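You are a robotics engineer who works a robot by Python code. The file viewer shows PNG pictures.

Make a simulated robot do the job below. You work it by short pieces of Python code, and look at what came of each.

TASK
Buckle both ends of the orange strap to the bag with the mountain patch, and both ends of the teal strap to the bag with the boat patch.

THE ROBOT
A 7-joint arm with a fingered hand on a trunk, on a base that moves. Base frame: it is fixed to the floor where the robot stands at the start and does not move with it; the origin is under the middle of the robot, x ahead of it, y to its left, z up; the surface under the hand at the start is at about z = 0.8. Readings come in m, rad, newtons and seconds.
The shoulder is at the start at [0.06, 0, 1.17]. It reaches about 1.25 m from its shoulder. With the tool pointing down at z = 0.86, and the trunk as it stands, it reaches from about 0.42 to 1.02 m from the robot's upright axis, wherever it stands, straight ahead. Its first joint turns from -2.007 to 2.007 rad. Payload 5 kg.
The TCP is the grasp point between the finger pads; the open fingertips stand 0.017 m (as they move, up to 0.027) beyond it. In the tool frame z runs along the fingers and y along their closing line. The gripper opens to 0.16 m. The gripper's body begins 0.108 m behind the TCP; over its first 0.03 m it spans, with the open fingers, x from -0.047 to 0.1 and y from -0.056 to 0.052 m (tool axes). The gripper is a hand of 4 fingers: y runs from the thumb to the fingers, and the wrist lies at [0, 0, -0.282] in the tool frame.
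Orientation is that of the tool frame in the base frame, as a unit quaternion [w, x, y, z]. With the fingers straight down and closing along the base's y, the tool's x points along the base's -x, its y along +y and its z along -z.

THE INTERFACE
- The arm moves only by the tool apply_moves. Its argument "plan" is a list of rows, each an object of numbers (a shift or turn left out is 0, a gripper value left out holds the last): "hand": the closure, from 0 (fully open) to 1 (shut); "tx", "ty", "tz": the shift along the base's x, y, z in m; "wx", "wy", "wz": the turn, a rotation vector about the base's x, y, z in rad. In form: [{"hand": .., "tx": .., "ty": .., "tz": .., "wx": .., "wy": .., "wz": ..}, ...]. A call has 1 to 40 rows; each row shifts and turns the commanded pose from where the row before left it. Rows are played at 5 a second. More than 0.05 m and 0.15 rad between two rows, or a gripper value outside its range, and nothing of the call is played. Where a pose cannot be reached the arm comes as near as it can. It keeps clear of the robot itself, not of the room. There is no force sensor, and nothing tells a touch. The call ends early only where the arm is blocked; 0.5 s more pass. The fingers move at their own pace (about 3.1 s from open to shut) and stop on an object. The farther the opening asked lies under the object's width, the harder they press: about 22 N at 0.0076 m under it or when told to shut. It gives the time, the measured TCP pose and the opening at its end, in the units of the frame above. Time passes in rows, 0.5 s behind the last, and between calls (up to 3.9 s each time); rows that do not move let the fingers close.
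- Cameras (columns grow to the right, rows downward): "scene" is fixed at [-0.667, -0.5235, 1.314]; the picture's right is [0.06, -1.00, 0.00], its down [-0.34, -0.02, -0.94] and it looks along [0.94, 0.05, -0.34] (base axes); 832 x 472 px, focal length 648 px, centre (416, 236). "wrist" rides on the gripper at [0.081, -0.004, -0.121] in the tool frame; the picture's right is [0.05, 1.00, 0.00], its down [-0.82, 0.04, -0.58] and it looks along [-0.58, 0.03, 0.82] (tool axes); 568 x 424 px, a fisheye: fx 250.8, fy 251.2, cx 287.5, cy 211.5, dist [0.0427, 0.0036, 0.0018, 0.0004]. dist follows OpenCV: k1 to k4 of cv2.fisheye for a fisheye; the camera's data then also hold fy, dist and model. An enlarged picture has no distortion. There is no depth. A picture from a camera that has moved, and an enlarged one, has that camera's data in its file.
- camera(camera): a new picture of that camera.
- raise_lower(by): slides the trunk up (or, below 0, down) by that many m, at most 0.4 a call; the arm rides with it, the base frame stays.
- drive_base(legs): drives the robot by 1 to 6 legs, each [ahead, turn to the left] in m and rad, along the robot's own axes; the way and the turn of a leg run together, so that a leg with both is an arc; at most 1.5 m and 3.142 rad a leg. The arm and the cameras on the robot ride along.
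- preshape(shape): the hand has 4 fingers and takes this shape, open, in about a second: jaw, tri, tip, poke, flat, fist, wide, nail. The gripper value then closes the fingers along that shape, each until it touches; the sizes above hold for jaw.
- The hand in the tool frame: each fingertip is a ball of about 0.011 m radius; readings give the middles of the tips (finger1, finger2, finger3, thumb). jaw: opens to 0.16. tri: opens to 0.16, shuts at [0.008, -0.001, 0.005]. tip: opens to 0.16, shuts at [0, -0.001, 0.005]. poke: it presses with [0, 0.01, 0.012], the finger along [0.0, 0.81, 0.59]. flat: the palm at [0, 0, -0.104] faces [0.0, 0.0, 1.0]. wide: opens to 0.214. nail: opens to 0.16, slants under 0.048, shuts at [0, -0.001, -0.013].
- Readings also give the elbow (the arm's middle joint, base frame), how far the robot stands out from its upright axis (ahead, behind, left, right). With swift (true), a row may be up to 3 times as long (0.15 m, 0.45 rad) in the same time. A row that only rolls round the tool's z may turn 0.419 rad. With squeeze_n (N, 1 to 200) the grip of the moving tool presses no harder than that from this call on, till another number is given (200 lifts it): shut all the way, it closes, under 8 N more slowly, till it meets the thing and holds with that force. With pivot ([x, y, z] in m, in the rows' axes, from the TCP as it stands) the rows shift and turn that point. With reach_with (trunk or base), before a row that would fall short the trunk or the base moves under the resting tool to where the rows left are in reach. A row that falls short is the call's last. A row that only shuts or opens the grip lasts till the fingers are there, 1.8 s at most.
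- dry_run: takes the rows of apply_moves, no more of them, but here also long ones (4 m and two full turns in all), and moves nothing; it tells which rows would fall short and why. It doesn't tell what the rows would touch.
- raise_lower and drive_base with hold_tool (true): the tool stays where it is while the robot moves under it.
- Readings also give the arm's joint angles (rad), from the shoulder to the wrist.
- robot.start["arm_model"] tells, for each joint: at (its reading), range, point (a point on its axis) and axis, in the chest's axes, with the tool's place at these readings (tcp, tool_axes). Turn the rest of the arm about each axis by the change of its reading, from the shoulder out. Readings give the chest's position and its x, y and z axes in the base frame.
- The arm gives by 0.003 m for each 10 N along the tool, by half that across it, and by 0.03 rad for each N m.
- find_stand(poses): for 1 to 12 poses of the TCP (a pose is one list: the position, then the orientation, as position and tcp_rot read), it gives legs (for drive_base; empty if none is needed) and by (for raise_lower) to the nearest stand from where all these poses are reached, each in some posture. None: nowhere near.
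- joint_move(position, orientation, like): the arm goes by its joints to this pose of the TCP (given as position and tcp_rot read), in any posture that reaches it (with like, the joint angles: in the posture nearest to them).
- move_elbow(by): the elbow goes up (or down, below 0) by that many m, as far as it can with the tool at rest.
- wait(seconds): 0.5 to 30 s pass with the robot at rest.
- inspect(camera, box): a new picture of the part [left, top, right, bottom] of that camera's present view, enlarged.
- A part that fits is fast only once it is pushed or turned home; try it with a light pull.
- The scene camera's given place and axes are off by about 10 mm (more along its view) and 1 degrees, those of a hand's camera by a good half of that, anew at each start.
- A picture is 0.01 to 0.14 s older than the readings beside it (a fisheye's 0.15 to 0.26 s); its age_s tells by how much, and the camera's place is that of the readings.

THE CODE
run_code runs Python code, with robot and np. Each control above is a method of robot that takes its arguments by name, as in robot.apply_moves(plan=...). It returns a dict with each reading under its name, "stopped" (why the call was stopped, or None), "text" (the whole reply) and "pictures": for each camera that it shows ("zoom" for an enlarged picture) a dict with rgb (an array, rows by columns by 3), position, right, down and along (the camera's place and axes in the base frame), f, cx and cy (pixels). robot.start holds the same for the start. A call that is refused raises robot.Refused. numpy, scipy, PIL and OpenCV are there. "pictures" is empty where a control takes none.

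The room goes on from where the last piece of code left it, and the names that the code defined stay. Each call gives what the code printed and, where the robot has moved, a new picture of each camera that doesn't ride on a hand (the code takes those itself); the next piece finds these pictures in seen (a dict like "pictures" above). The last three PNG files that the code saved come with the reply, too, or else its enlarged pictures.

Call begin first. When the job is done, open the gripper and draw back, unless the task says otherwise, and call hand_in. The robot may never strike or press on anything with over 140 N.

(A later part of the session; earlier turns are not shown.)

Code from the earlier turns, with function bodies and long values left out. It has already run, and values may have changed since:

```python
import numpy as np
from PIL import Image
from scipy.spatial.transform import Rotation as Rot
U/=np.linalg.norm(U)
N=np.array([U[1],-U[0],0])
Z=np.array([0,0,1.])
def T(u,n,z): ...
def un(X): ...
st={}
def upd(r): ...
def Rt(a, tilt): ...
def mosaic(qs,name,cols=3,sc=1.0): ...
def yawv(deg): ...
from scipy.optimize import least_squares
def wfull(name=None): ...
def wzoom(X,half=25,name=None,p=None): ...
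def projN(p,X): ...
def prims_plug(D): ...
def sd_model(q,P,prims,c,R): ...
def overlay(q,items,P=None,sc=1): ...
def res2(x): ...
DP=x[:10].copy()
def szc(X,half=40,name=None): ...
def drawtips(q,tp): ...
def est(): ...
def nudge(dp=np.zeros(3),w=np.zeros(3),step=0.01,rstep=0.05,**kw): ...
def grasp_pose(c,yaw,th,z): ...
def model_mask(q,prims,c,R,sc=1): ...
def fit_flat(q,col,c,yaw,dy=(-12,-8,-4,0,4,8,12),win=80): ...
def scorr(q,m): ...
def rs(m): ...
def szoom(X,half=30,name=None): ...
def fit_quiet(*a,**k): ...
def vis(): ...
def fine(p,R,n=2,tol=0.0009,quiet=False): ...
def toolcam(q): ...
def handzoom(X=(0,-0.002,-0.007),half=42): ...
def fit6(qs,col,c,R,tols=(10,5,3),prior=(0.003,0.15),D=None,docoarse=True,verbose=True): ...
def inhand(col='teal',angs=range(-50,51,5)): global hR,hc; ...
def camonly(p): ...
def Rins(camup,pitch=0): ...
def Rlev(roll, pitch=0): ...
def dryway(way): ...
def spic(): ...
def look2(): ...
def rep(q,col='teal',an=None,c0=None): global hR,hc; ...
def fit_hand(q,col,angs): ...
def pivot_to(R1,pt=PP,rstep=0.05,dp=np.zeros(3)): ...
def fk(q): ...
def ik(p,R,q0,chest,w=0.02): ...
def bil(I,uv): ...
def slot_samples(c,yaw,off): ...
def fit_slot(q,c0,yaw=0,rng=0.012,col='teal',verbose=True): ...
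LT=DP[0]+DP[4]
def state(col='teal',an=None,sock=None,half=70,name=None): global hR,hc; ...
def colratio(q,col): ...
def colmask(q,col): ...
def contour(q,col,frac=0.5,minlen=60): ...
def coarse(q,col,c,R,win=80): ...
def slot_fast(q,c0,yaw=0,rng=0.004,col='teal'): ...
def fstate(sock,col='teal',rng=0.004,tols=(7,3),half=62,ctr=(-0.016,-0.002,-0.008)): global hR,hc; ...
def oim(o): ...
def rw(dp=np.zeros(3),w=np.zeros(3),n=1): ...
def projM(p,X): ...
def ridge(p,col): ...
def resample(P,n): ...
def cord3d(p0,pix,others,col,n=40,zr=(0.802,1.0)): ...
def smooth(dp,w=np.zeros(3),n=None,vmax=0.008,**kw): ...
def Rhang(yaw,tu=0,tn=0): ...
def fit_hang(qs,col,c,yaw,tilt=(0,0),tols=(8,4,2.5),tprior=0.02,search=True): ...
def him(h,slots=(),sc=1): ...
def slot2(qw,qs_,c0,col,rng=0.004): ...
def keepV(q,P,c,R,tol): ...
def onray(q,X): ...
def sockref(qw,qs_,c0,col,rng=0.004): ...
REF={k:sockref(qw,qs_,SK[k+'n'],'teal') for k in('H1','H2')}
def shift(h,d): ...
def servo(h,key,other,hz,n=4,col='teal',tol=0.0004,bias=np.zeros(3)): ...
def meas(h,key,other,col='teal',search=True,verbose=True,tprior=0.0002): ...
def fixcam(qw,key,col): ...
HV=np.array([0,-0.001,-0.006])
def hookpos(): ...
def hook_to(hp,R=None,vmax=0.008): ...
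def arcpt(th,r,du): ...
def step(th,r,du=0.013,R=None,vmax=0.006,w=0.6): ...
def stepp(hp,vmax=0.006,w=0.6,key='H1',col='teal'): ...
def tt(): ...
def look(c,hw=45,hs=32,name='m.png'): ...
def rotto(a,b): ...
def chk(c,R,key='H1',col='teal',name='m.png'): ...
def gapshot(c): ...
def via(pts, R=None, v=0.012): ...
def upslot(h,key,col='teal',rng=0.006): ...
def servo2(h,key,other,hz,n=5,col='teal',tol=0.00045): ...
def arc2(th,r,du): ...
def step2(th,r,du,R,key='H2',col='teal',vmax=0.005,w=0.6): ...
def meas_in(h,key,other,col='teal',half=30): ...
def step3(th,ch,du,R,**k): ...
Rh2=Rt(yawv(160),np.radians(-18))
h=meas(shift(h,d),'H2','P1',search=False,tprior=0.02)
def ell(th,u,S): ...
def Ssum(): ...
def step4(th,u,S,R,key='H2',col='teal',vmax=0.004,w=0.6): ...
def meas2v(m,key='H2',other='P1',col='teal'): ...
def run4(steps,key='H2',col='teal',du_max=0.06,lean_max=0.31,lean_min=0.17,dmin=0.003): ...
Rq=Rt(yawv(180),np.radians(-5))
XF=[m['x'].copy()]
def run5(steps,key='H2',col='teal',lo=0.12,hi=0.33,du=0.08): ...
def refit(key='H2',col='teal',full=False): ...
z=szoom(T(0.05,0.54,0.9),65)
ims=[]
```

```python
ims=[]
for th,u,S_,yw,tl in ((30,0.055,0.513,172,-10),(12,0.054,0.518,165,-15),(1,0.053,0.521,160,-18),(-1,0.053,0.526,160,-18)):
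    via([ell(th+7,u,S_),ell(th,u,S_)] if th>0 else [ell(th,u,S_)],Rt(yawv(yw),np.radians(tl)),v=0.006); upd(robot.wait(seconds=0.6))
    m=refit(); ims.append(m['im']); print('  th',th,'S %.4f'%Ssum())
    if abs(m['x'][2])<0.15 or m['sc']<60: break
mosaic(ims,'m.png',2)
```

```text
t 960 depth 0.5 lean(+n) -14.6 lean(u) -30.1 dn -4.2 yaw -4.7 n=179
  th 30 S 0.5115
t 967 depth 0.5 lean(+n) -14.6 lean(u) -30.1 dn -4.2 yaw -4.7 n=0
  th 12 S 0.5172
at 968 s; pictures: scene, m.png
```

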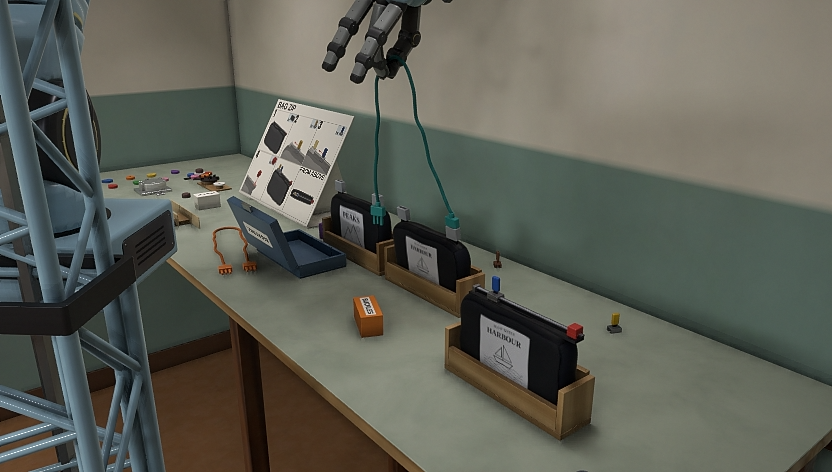

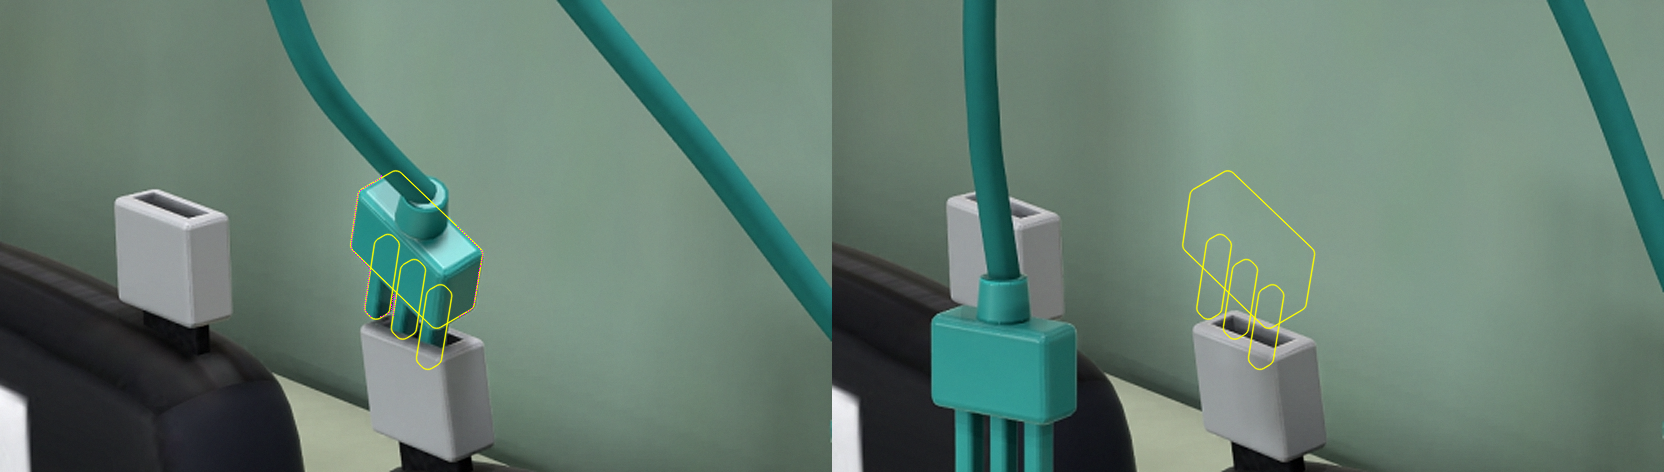

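```python
via([T(0.048,0.61,1.243),T(0.048,0.625,1.246)],Rh2,v=0.004); upd(robot.wait(seconds=3))
h['c']=T(0.093,0.61,0.985); h['yaw']=-8
qw=wzoom(T(0.13,0.635,0.965),48); qs_=szoom(T(0.10,0.63,0.975),36)
h=fit_hang([qw,qs_],'teal',h['c'],h['yaw'],tprior=0.0002)
h=meas(h,'H2','P1'); h=upslot(h,'H2',rng=0.006)
mosaic(him(h,[REF['H2']]),'m.png',2); print(un(hookpos()))
```

```text
t 975 tip-H2 [  0.7 -32.9   0.7] yaw -20.5 tilt [-0.  0.] mad 0.65 camfix [-0.6  1.7  0. ] (0.76)
  slot H2 [0.0926 0.6457 0.9579] moved [ 0.3  0.3 -0. ]
  tip-slot [  0.4 -33.2   0.7]
[0.0481 0.6236 1.2454]
at 975 s; pictures: scene, m.png
```

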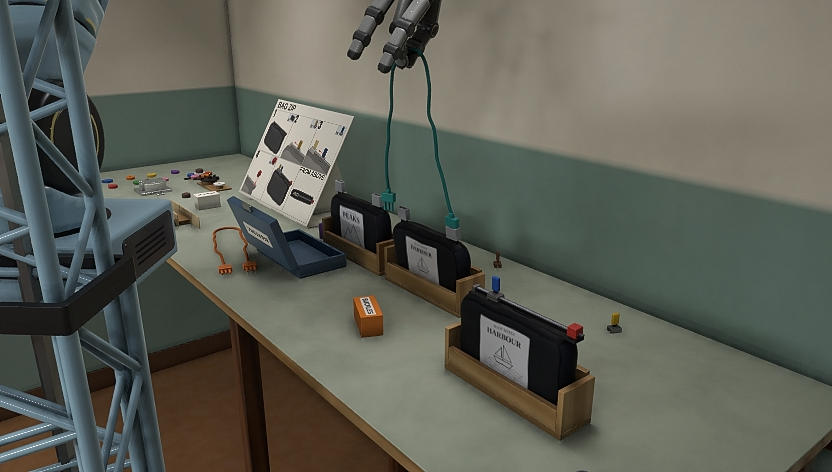

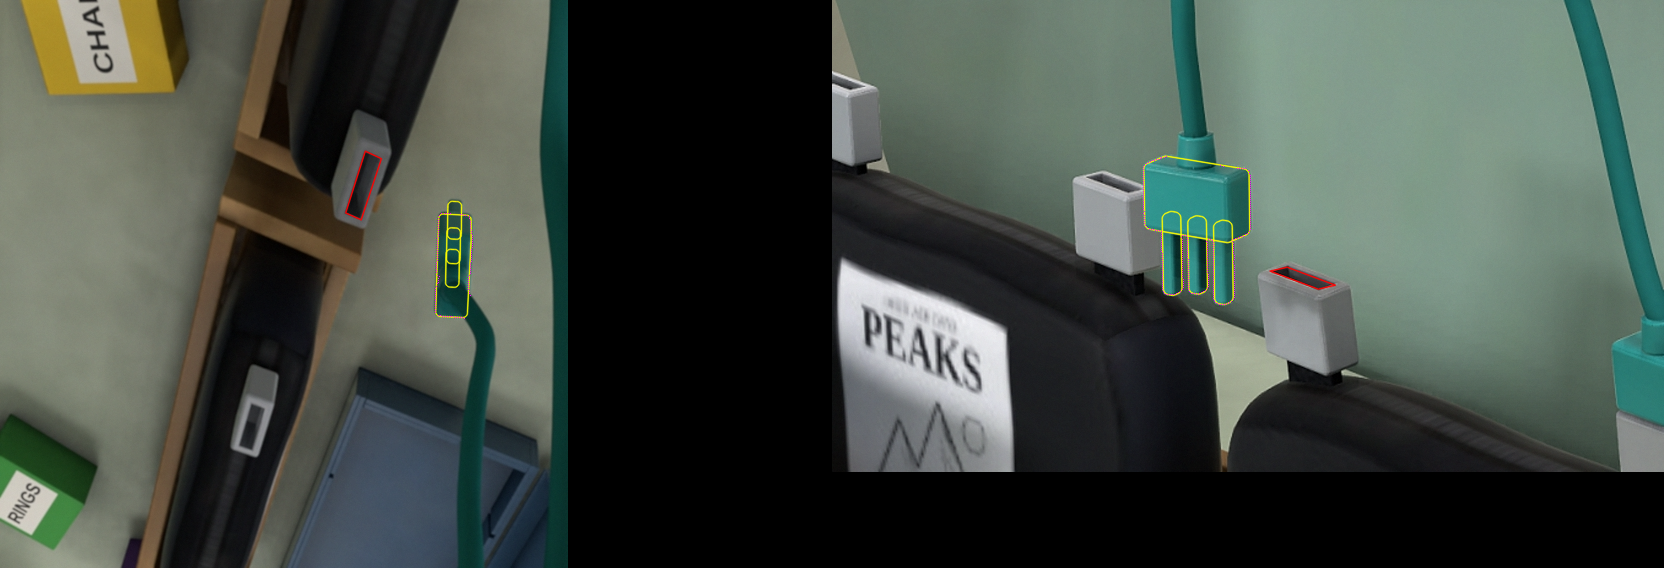

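```python
d=T(0.007,0.018,-0.0065); smooth(d,vmax=0.003); upd(robot.wait(seconds=2.5))
h=meas(shift(h,d-U*0.007),'H2','P1')
d=REF['H2']+T(0,0.003,-0.009)-h['tip']; d[2]*=0.5; smooth(d,vmax=0.002); upd(robot.wait(seconds=2))
z=szoom(REF['H2']+Z*0.01,24)
smooth(-N*0.014,vmax=0.002); upd(robot.wait(seconds=2.5))
h['yaw']=0; h=meas(shift(h,d-N*0.014),'H2','P1'); h=upslot(h,'H2',rng=0.006)
ims=him(h,[REF['H2']])+[z['rgb']]; print(un(hookpos()))
if abs(h['yaw'])<2.5:
    d=Z*(0.005-h['d'][2])*0.8-U*0.006; smooth(d,vmax=0.002); upd(robot.wait(seconds=2))
    h=meas(shift(h,d+U*0.007+Z*0.002),'H2','P1'); h=upslot(h,'H2',rng=0.006); ims.append(him(h,[REF['H2']])[1]); print(un(hookpos()))
mosaic(ims,'m.png',2)
```

```text
t 980 tip-H2 [  1.8 -14.7  -6.1] yaw -18.5 tilt [-0. -0.] mad 0.61 camfix [-1.2  1.3  0. ] (0.74)
t 990 tip-H2 [-2.5 -9.7 -8. ] yaw -1.4 tilt [-0. -0.] mad 0.26 camfix [-1.2  1.1  0. ] (0.75)
  slot H2 [0.0924 0.6457 0.958 ] moved [-0.1 -0.   0.2]
  tip-slot [-2.4 -9.7 -8.2]
[0.0535 0.6469 1.2397]
t 995 tip-H2 [ 2.2 -9.3  4.6] yaw -1.2 tilt [-0. -0.] mad 0.29 camfix [-1.1  1.   0. ] (0.76)
  slot H2 [0.0928 0.6457 0.9578] moved [ 0.3 -0.1 -0.2]
  tip-slot [ 1.8 -9.2  4.8]
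[0.0488 0.6468 1.2504]
at 995 s; pictures: scene, m.png
```

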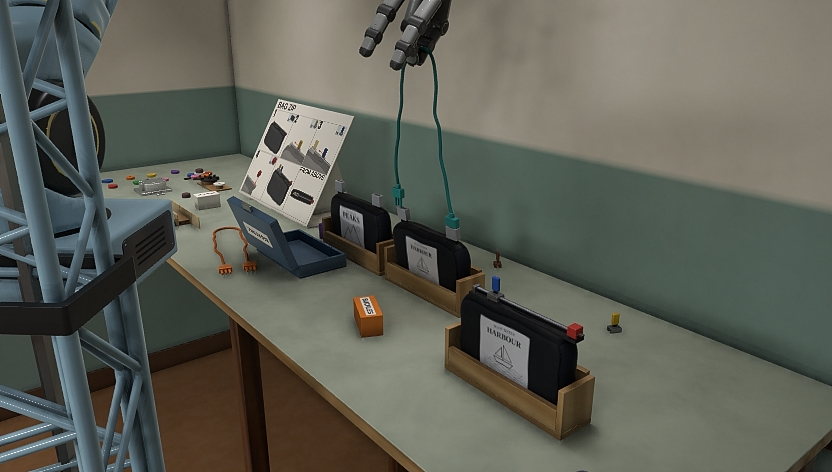

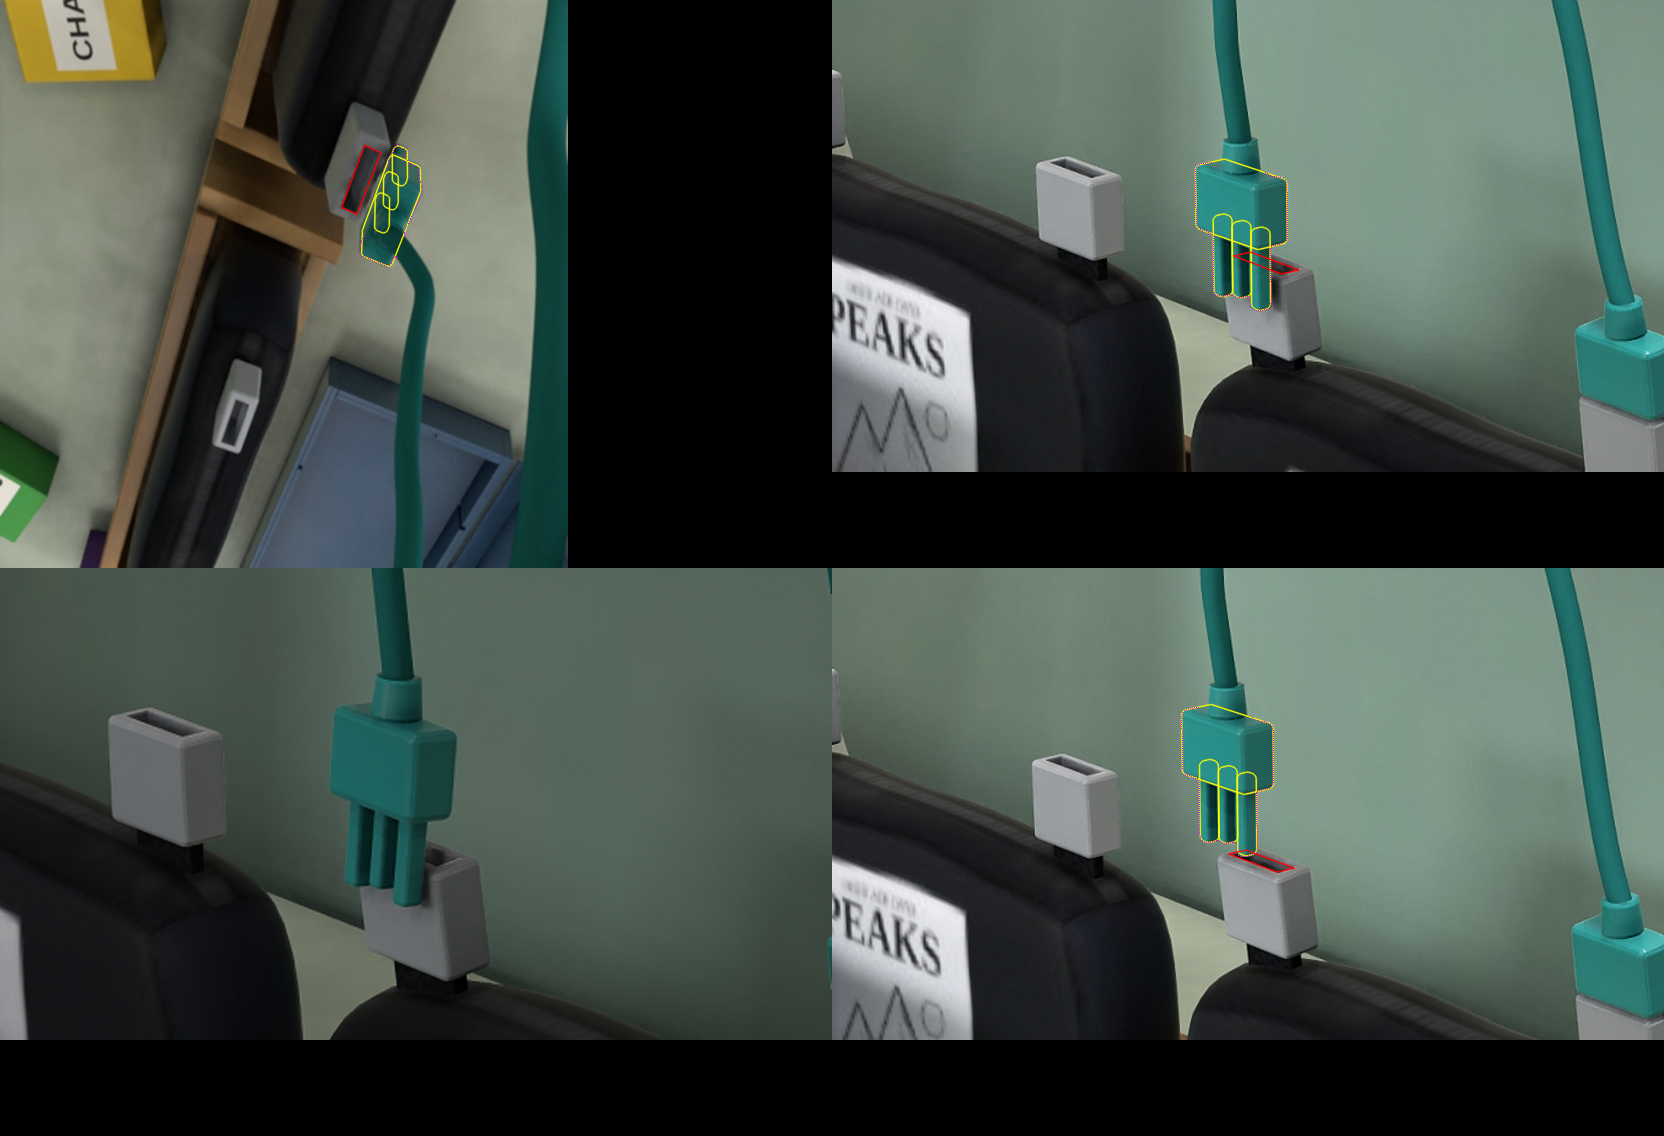

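```python
JM=np.array([[1.3,0,0.8],[0,1,0],[0.1,0,1.2]])
def servo3(h,key,other,hz,n=6,col='teal',tol=0.0005,bias=(0,0),JM=JM):
    for i in range(n):
        e=np.array([bias[0],bias[1],hz])-un(h['tip']-REF[key])
        if np.linalg.norm(e[:2])<tol and abs(e[2])<0.0012: break
        if abs(e[2])<0.001: e[2]=0
        dd=np.linalg.solve(JM,e)*(0.8 if np.linalg.norm(e)<0.003 else 1)
        smooth(T(*dd),n=5 if np.linalg.norm(e)<0.004 else 10); upd(robot.wait(seconds=1.5))
        h=meas(shift(h,T(*e)),key,other,col,search=np.linalg.norm(e)>0.003)
    return h
REF['H2']=T(0.0925,0.6457,0.9579)
h=servo3(h,'H2','P1',0.002,bias=(0.0004,0)); print(un(hookpos()))
if np.linalg.norm(h['d'][:2])<0.001:
    d=T(0.0015,0,-(h['d'][2]+0.003)/1.2); smooth(d,n=6); upd(robot.wait(seconds=1.0))
    h=meas(shift(h,d),'H2','P1',search=False,tprior=0.05); print(un(hookpos()),Ssum())
mosaic(him(h,[REF['H2']]),'m.png',2)
```

```text
t 999 tip-H2 [-0.1 -2.   2. ] yaw 0.8 tilt [ 0. -0.] mad 0.27 camfix [-1.2  0.6  0. ] (0.75)
t 1001 tip-H2 [-0.6  0.3  1.8] yaw 0.6 tilt [ 0. -0.] mad 0.23 camfix [-1.3  0.8  0. ] (0.75)
t 1004 tip-H2 [ 0.9 -0.   2.1] yaw 0.7 tilt [-0. -0.] mad 0.30 camfix [-1.5  1.3  0. ] (0.74)
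[0.0494 0.6569 1.2471]
t 1006 tip-H2 [-0.1  0.4 -2.9] yaw -3.9 tilt [-0.3  0.8] mad 0.34 camfix [-0.2  0.7  0. ] (0.71)
[0.0492 0.6582 1.2432] 0.5312455691028064
at 1006 s; pictures: scene, m.png
```

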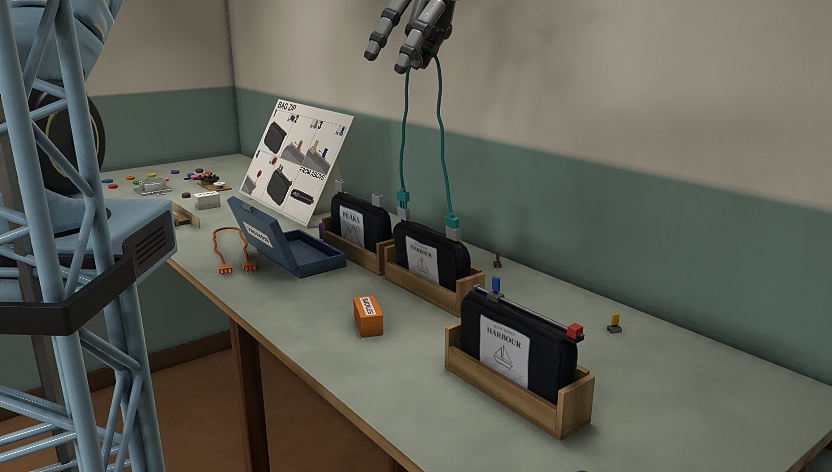

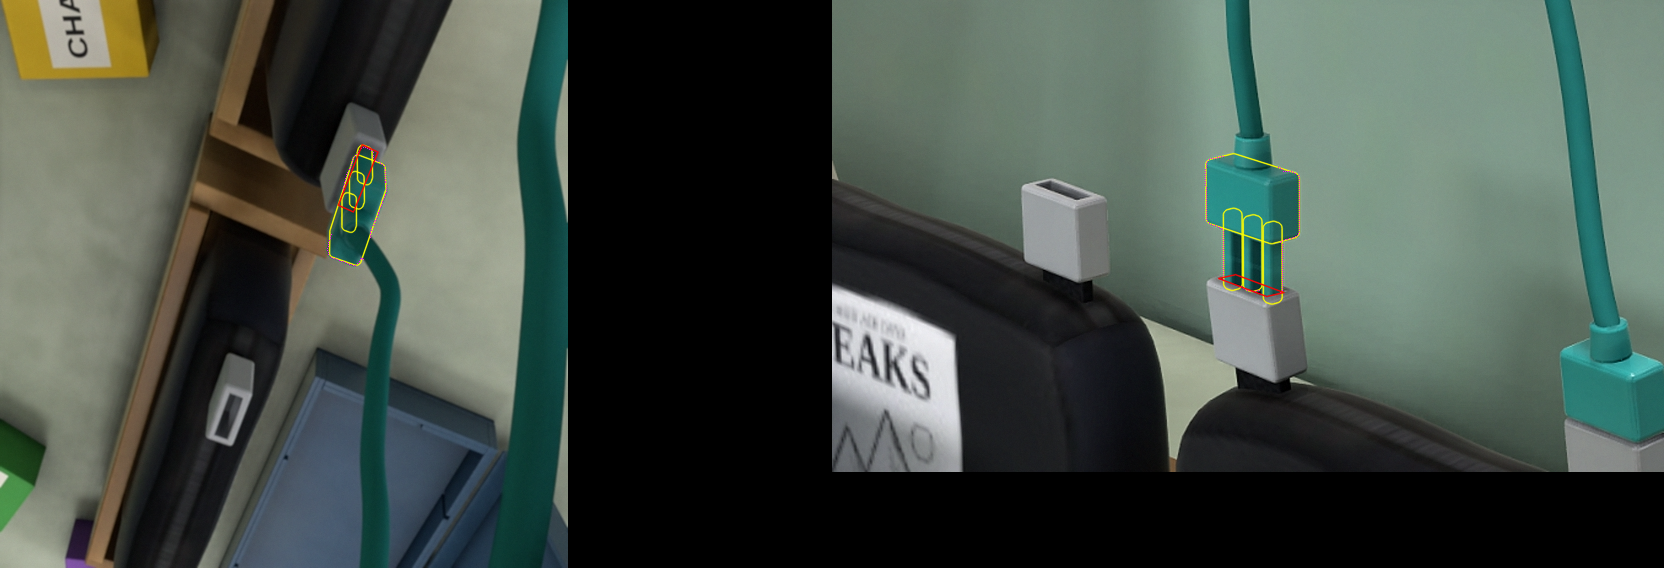

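```python
CMD=dict(p=st['p'].copy(),R=st['R'].copy())
def cmd_to(hp,R=None,vmax=0.004,n=None):
    R=CMD['R'] if R is None else R; p=hp-R@HV
    r=smooth(p-CMD['p'],Rot.from_matrix(R@CMD['R'].T).as_rotvec(),vmax=vmax,n=n); CMD['p']=p; CMD['R']=R
    if r.get('stopped'): print('STOP',r['stopped'])
XF[0]=np.array([0.003,0,0,0,-2.]); ims=[]
for th,u,S_ in ((-2.5,0.051,0.5295),(0,0.052,0.5285),(2.5,0.052,0.5275)):
    cmd_to(ell(th,u,S_),Rh2,vmax=0.002); upd(robot.wait(seconds=0.6))
    m=refit(); ims.append(m['im']); print('  th',th,'S %.4f'%Ssum(),un(hookpos()))
    if abs(m['x'][2])>0.08 or m['x'][0]<0.0025: break
mosaic(ims,'m.png',2)
```

```text
t 1009 depth 3.4 lean(+n) -3.3 lean(u) 7.2 dn 0.8 yaw -0.8 n=196
  th -2.5 S 0.5275 [0.052  0.6486 1.2415]
at 1009 s; pictures: scene, m.png
```

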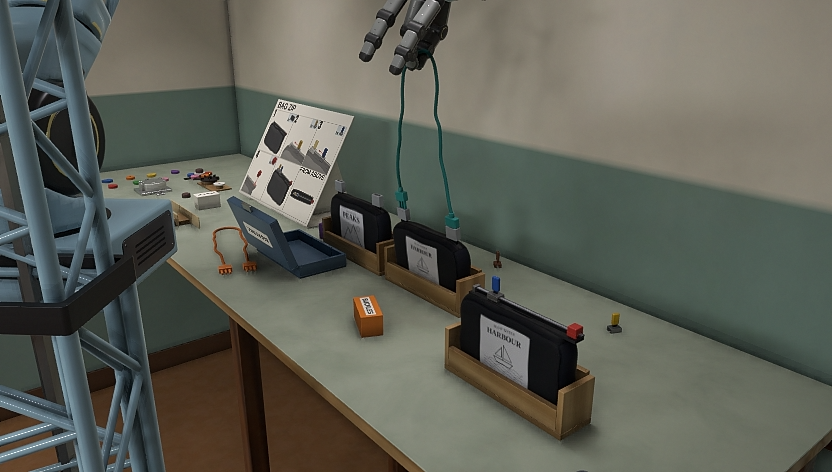

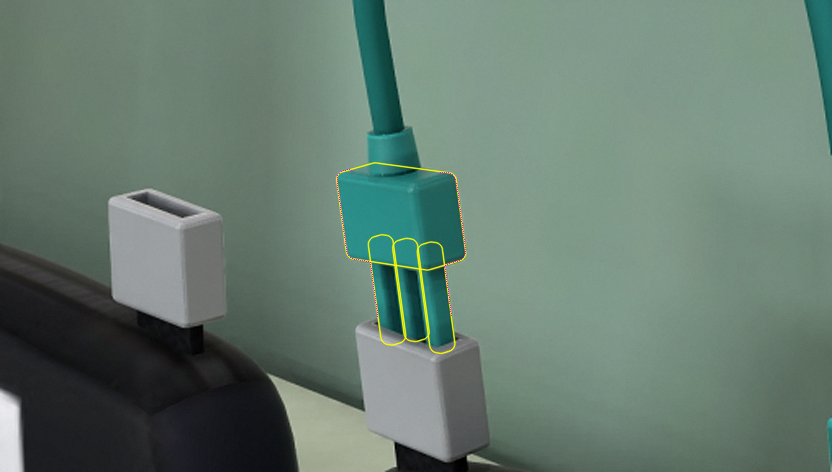

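```python
ims=[]
for th,u,S_ in ((-2,0.047,0.532),):
    cmd_to(ell(th,u,S_),Rh2,vmax=0.002); upd(robot.wait(seconds=0.8))
    m=refit(); ims.append(m['im']); print('  th',th,'S %.4f'%Ssum(),un(hookpos()))
if abs(m['x'][2])<0.06 and m['x'][0]>0.0025:
  for th,u,S_ in ((0,0.047,0.531),(2,0.047,0.530)):
    cmd_to(ell(th,u,S_),Rh2,vmax=0.002); upd(robot.wait(seconds=0.6))
    m=refit(); ims.append(m['im']); print('  th',th,'S %.4f'%Ssum(),un(hookpos()))
    if abs(m['x'][2])>0.06 or m['x'][0]<0.0025: break
mosaic(ims,'m.png',2)
```

```text
t 1011 depth 1.7 lean(+n) -4.7 lean(u) -1.5 dn -0.3 yaw -2.8 n=225
  th -2 S 0.5314 [0.0487 0.6474 1.2439]
at 1011 s; pictures: scene, m.png
```

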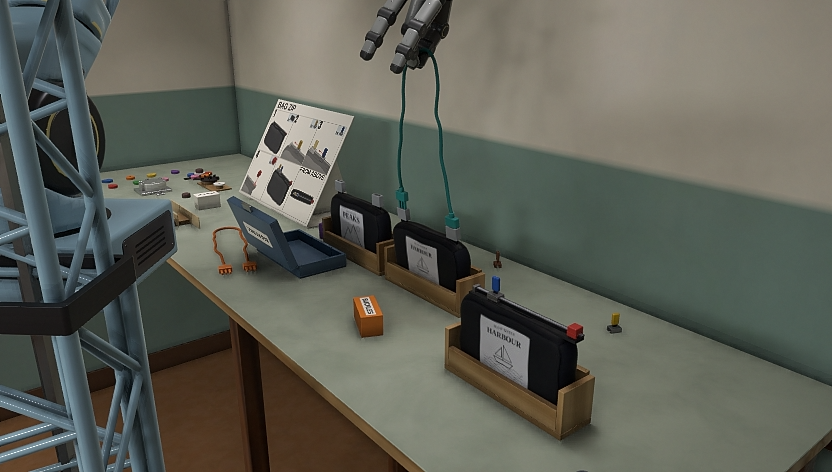

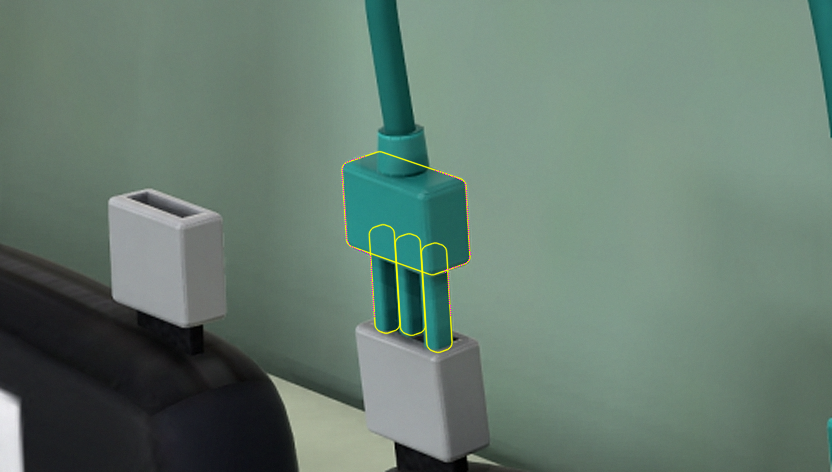

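```python
ims=[]
for th,u,S_ in ((0,0.048,0.528),(1.5,0.0485,0.526)):
    cmd_to(ell(th,u,S_),Rh2,vmax=0.002); upd(robot.wait(seconds=0.6))
    m=refit(); ims.append(m['im']); print('  th',th,'S %.4f'%Ssum(),un(hookpos()))
    if abs(m['x'][2])>0.08 or m['x'][0]<0.0015: break
mosaic(ims,'m.png',2)
```

```text
t 1013 depth 3.2 lean(+n) -11.8 lean(u) -1.6 dn 0.8 yaw -2.5 n=198
  th 0 S 0.5269 [0.0501 0.6386 1.2416]
t 1015 depth 3.3 lean(+n) -16.5 lean(u) -2.1 dn 0.7 yaw -2.0 n=186
  th 1.5 S 0.5220 [0.0496 0.6319 1.239 ]
at 1015 s; pictures: scene, m.png
```

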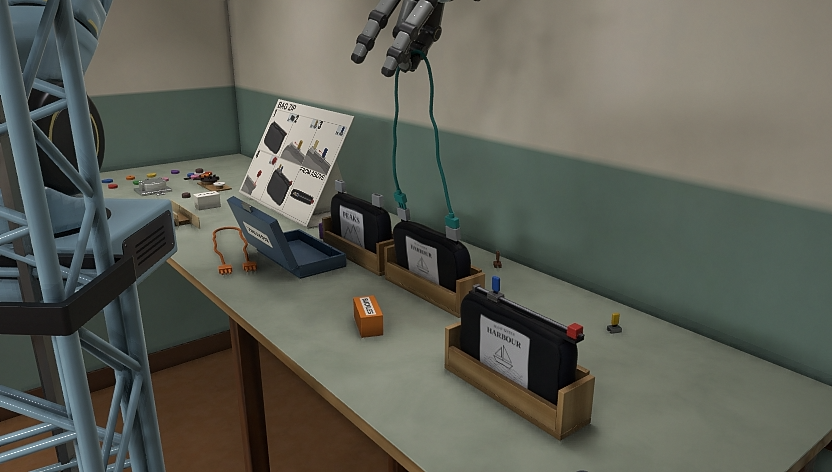

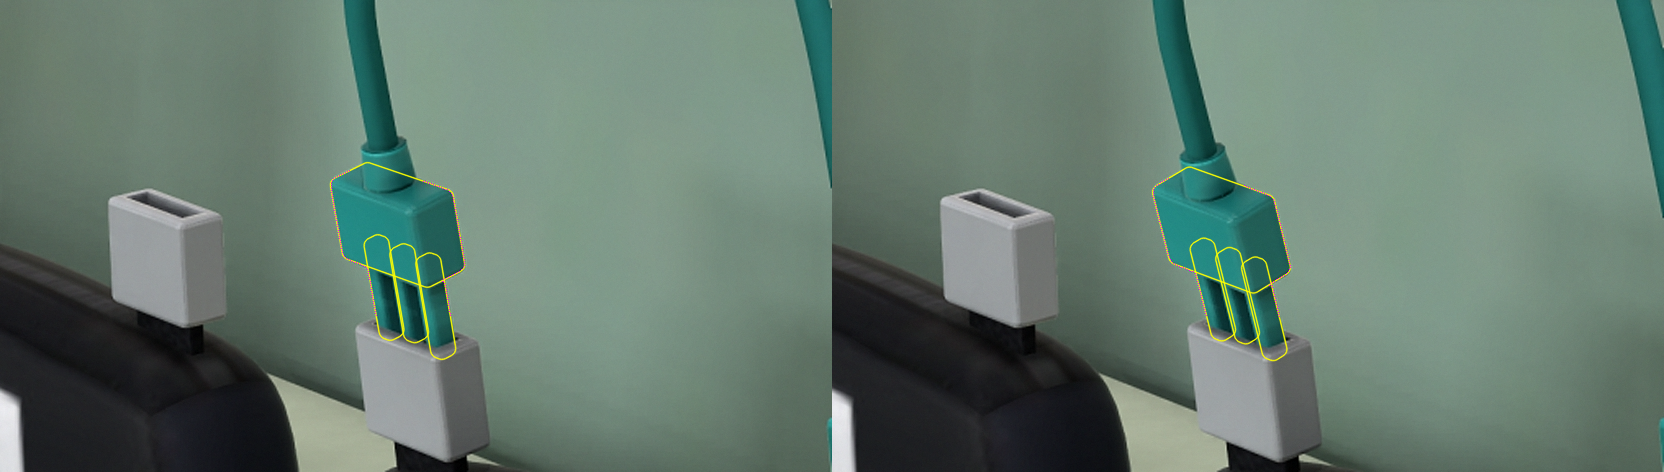

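```python
SOFF=[0.002]
def run6(steps,key='H2',col='teal',lo=0.22,hi=0.33,du=0.06,vmax=0.005):
    ims=[]; x0=XF[0].copy()
    for th,u,S_,yw,tl in steps:
        cmd_to(ell(th,u,S_+SOFF[0]),Rt(yawv(yw),np.radians(tl)),vmax=vmax); upd(robot.wait(seconds=0.5))
        SOFF[0]+=0.3*(S_-Ssum())
        m=refit(key,col); ims.append(m['im']); print('  th',th,'S %.4f'%Ssum(),'hook',un(hookpos()))
        if m['sc']<90: XF[0]=x0.copy()
        if not(lo<-m['x'][1]<hi) or abs(m['x'][2]-x0[2])>du or m['sc']<60: print('halt'); break
    mosaic(ims,'m.png',2); return m
m=run6([(7,0.048,0.526,160,-17),(14,0.047,0.526,161,-15),(21,0.046,0.525,163,-13),(28,0.045,0.524,165,-11)])
```

```text
t 1018 depth 3.7 lean(+n) -11.2 lean(u) 12.7 dn -3.2 yaw -0.1 n=18
  th 7 S 0.5279 hook [0.0492 0.6083 1.2403]
halt
at 1019 s; pictures: scene, m.png
```

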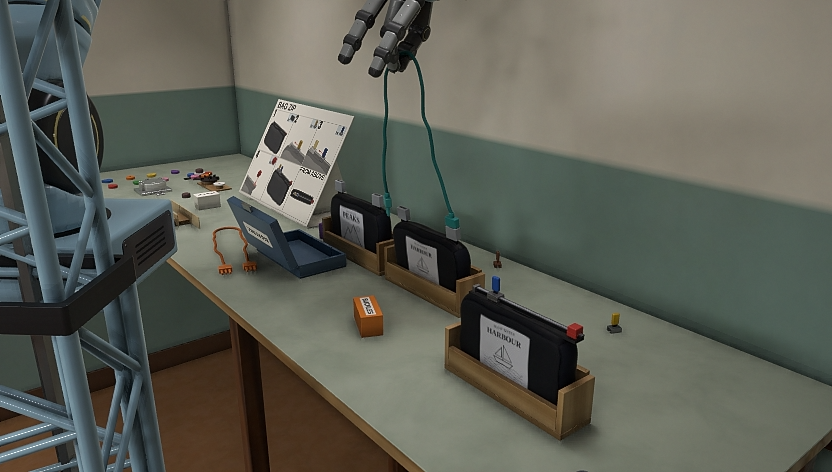

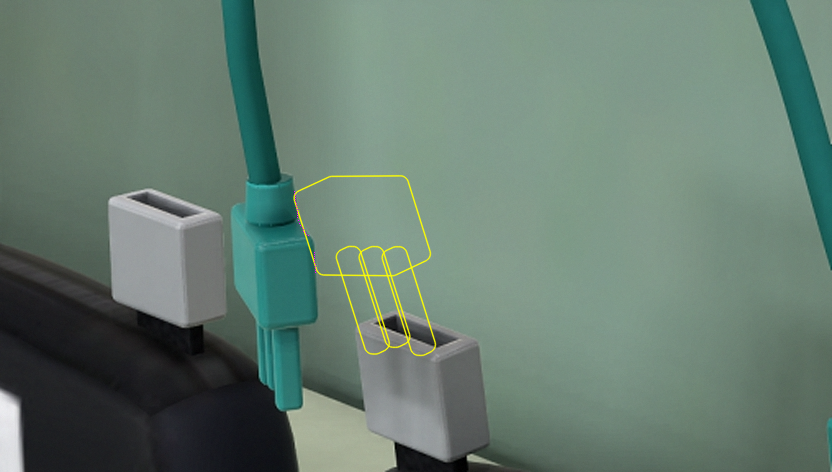

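```python
def square(h,key,other,col='teal',u0=0.0,zgain=0.6,over=0.003):
    # h: plug hanging in front of the socket
    for i in range(3):
        e=T(u0,-0.017,-0.008)+REF[key]-h['tip']
        if abs(un(e)[0])<0.003 and abs(e[2])<0.003 and abs(un(e)[1])<0.006: break
        smooth(T(*np.linalg.solve(JM,un(e))),vmax=0.003); upd(robot.wait(seconds=2.5))
        h=meas(shift(h,e),key,other,col)
    d=N*(over-h['d'][1])-U*(h['d'][0]-u0)*0.7; smooth(d,vmax=0.002); upd(robot.wait(seconds=2))
    z=szoom(REF[key]+Z*0.01,24)
    smooth(-N*0.014,vmax=0.002); upd(robot.wait(seconds=2.5))
    h=shift(h,d-N*0.014); h['yaw']=0; h=meas(h,key,other,col); h=upslot(h,key,col,0.006)
    return h,z
upd(robot.wait(seconds=3))
h['c']=T(0.093,0.598,0.98); h['yaw']=22
qw=wzoom(T(0.13,0.635,0.965),48); qs_=szoom(T(0.10,0.63,0.975),36)
h=fit_hang([qw,qs_],'teal',h['c'],h['yaw'],tprior=0.0002)
h=meas(h,'H2','P1')
h,z=square(h,'H2','P1')
mosaic(him(h,[REF['H2']])+[z['rgb']],'m.png',2); print(un(hookpos()))
```

```text
t 1022 tip-H2 [ -3.2 -45.2  -6.2] yaw 28.3 tilt [-0. -0.] mad 0.37 camfix [-0.3  0.2  0. ] (0.77)
t 1028 tip-H2 [ -6.4 -18.7 -10.2] yaw 28.6 tilt [0. 0.] mad 0.42 camfix [-0.5  0.4  0. ] (0.76)
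t 1032 tip-H2 [  2.1 -16.2  -6.9] yaw 28.2 tilt [-0. -0.] mad 0.42 camfix [-0.4  0.9  0. ] (0.75)
t 1043 tip-H2 [ -0.2 -12.1  -6.9] yaw -4.2 tilt [-0. -0.] mad 0.32 camfix [-1.8  0.9  0. ] (0.75)
  slot H2 [0.0924 0.6459 0.958 ] moved [-0.1  0.2  0.1]
  tip-slot [ -0.1 -12.2  -7. ]
[0.0551 0.6422 1.2409]
at 1043 s; pictures: scene, m.png
```

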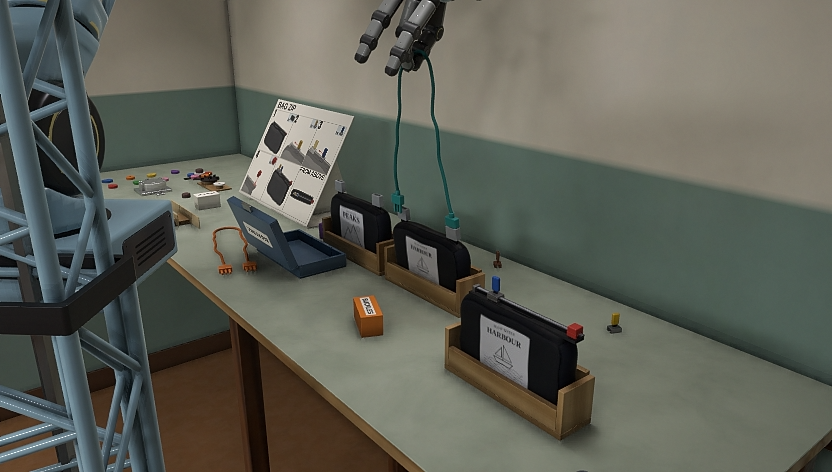

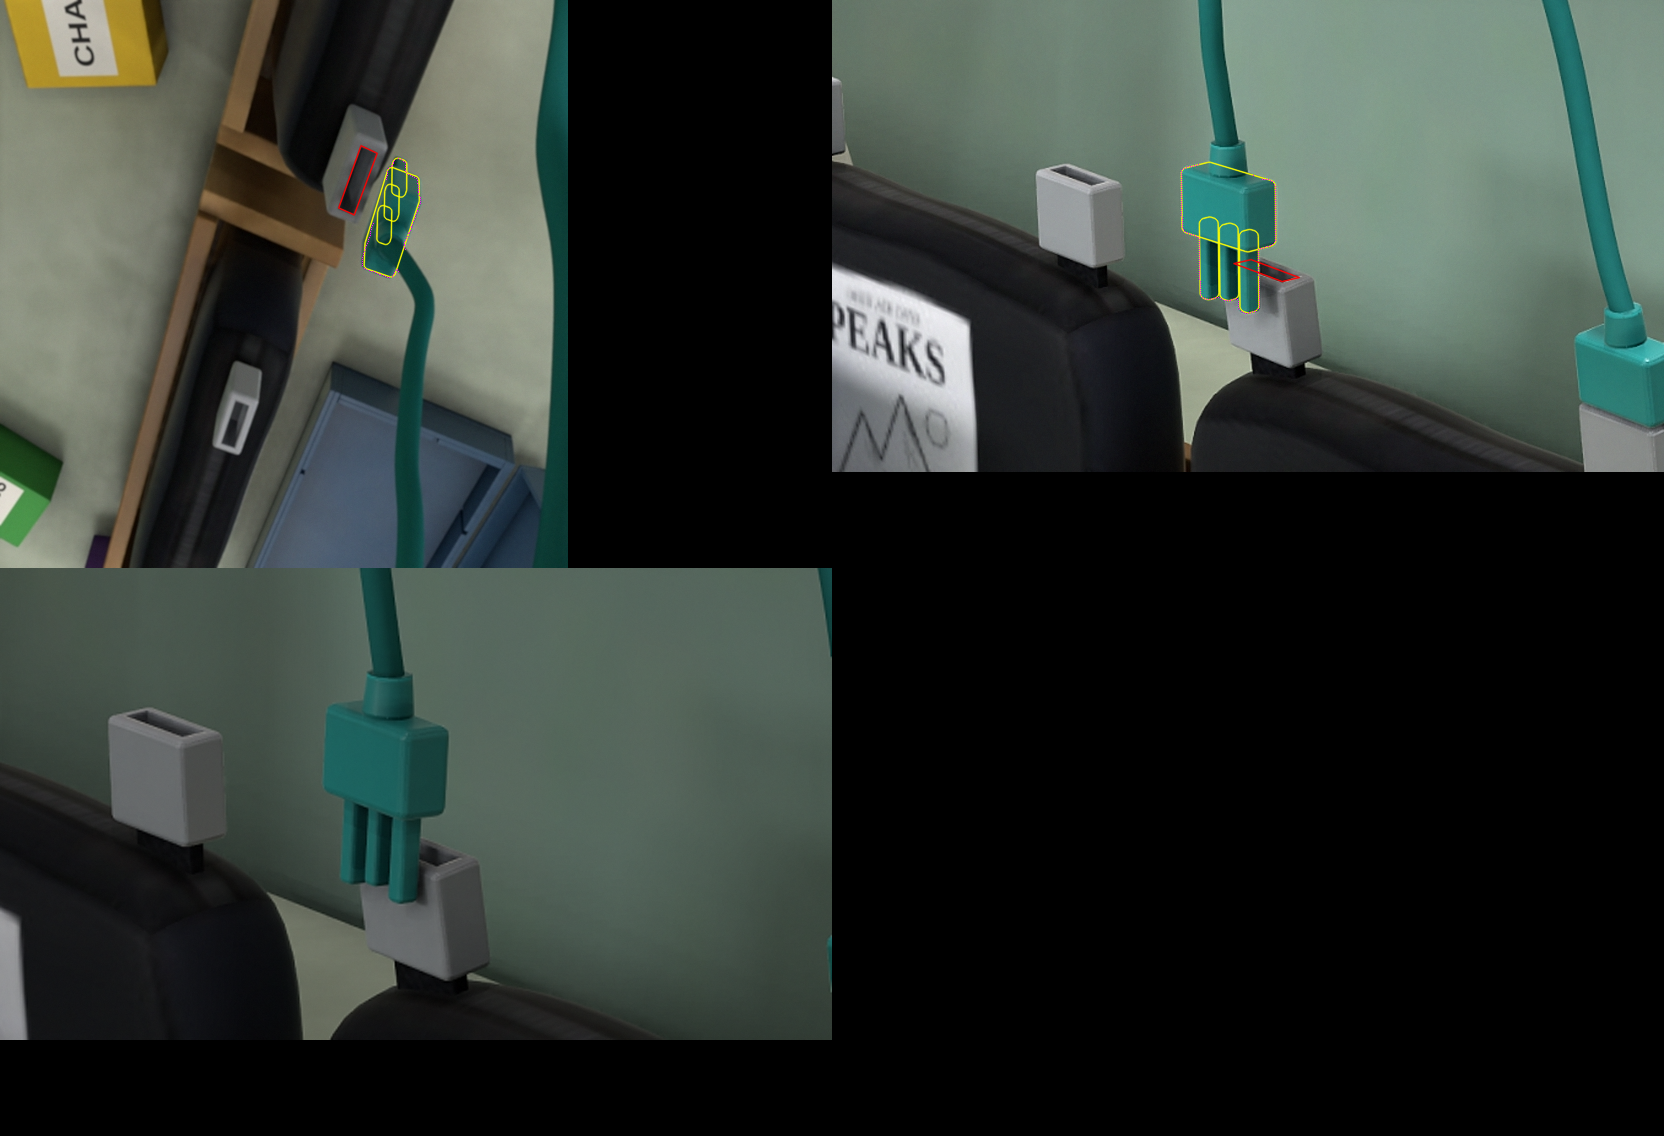

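```python
smooth(N*0.011,vmax=0.0015); upd(robot.wait(seconds=2)); smooth(-N*0.009,vmax=0.001); upd(robot.wait(seconds=2))
h=meas(shift(h,N*0.002),'H2','P1')
if abs(h['yaw'])<3:
    d=Z*(0.005-h['d'][2])*0.8-U*0.006; smooth(d,vmax=0.002); upd(robot.wait(seconds=2))
    h=meas(shift(h,d+U*0.007+Z*0.002),'H2','P1'); h=upslot(h,'H2',rng=0.006)
    h=servo3(h,'H2','P1',0.002,bias=(0.0004,0)); print(un(hookpos()))
mosaic(him(h,[REF['H2']]),'m.png',2)
```

```text
t 1053 tip-H2 [ 0.1 -9.7 -7.5] yaw -2.4 tilt [-0. -0.] mad 0.29 camfix [-1.4 -0.3  0. ] (0.75)
t 1057 tip-H2 [ 3.3 -8.9  4.5] yaw -2.3 tilt [ 0. -0.] mad 0.32 camfix [-0.2  0.8  0. ] (0.73)
  slot H2 [0.0929 0.6459 0.9579] moved [ 0.4 -0.  -0.1]
  tip-slot [ 2.9 -8.9  4.6]
t 1061 tip-H2 [-0.6 -1.6  1.6] yaw -1.6 tilt [0. 0.] mad 0.37 camfix [-0.7  1.6  0. ] (0.75)
t 1064 tip-H2 [-0.3 -1.2  1.6] yaw -1.6 tilt [-0. -0.] mad 0.29 camfix [-0.8  0.4  0. ] (0.75)
t 1067 tip-H2 [ 1.5 -0.3  1.6] yaw -1.5 tilt [-0. -0.] mad 0.27 camfix [-0.9  0.7  0. ] (0.72)
t 1069 tip-H2 [-0.1  0.3  1.6] yaw -1.6 tilt [-0. -0.] mad 0.26 camfix [-0.9  0.9  0. ] (0.75)
t 1072 tip-H2 [ 0.9 -0.   2.1] yaw -1.6 tilt [-0. -0.] mad 0.30 camfix [-0.5  1.4  0. ] (0.74)
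[0.0497 0.6541 1.2475]
at 1072 s; pictures: scene, m.png
```

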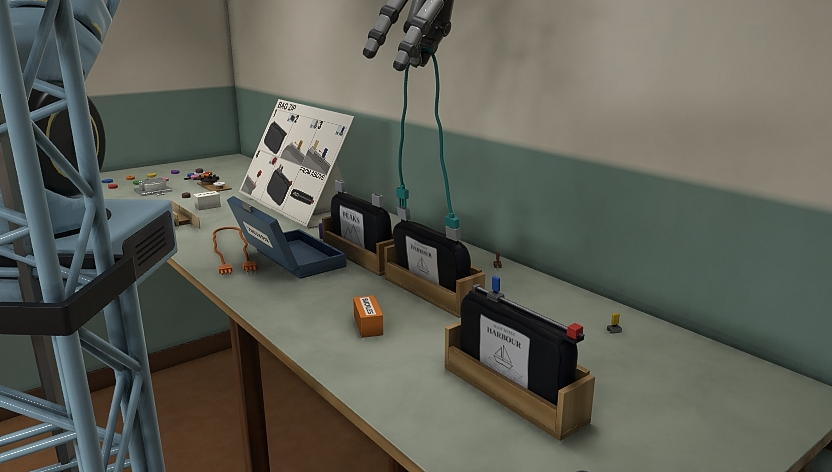

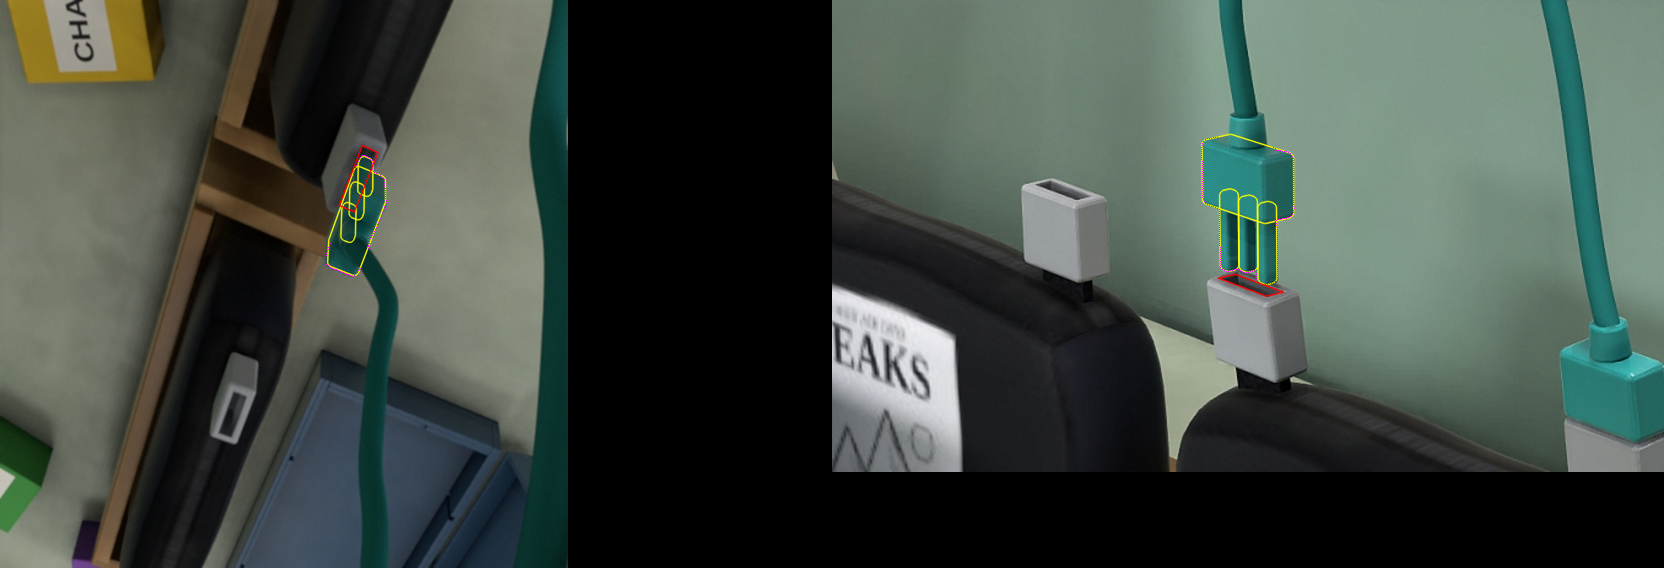

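```python
d=T(0.0005,0,-0.0035); smooth(d,n=6); upd(robot.wait(seconds=1.0))
XF[0]=np.array([0.002,0,0,0,-2.]); m=refit(); ims=[m['im']]; print(un(hookpos()),Ssum())
CMD=dict(p=st['p'].copy(),R=st['R'].copy())
if m['x'][0]>0.001 and abs(m['x'][2])<0.06:
  for hp in (T(0.0485,0.645,1.2435),T(0.0488,0.636,1.2418),T(0.049,0.629,1.2398)):
    cmd_to(hp,CMD['R'],vmax=0.002); upd(robot.wait(seconds=0.6))
    m=refit(); ims.append(m['im']); print('  S %.4f'%Ssum(),un(hookpos()))
    if abs(m['x'][2])>0.08 or m['x'][0]<0.0012: break
mosaic(ims,'m.png',2)
```

```text
t 1075 depth 2.9 lean(+n) -0.2 lean(u) -0.3 dn 0.7 yaw -1.8 n=211
[0.0511 0.6539 1.2442] 0.5330156073806258
t 1077 depth 3.4 lean(+n) -3.9 lean(u) -2.5 dn 1.1 yaw -2.0 n=205
  S 0.5285 [0.0475 0.6473 1.2425]
t 1080 depth 3.4 lean(+n) -12.7 lean(u) -3.0 dn 1.0 yaw -1.9 n=189
  S 0.5271 [0.0479 0.6384 1.2419]
t 1082 depth 3.4 lean(+n) -16.9 lean(u) -2.4 dn 1.0 yaw -2.1 n=186
  S 0.5214 [0.0475 0.6309 1.2388]
at 1082 s; pictures: scene, m.png
```

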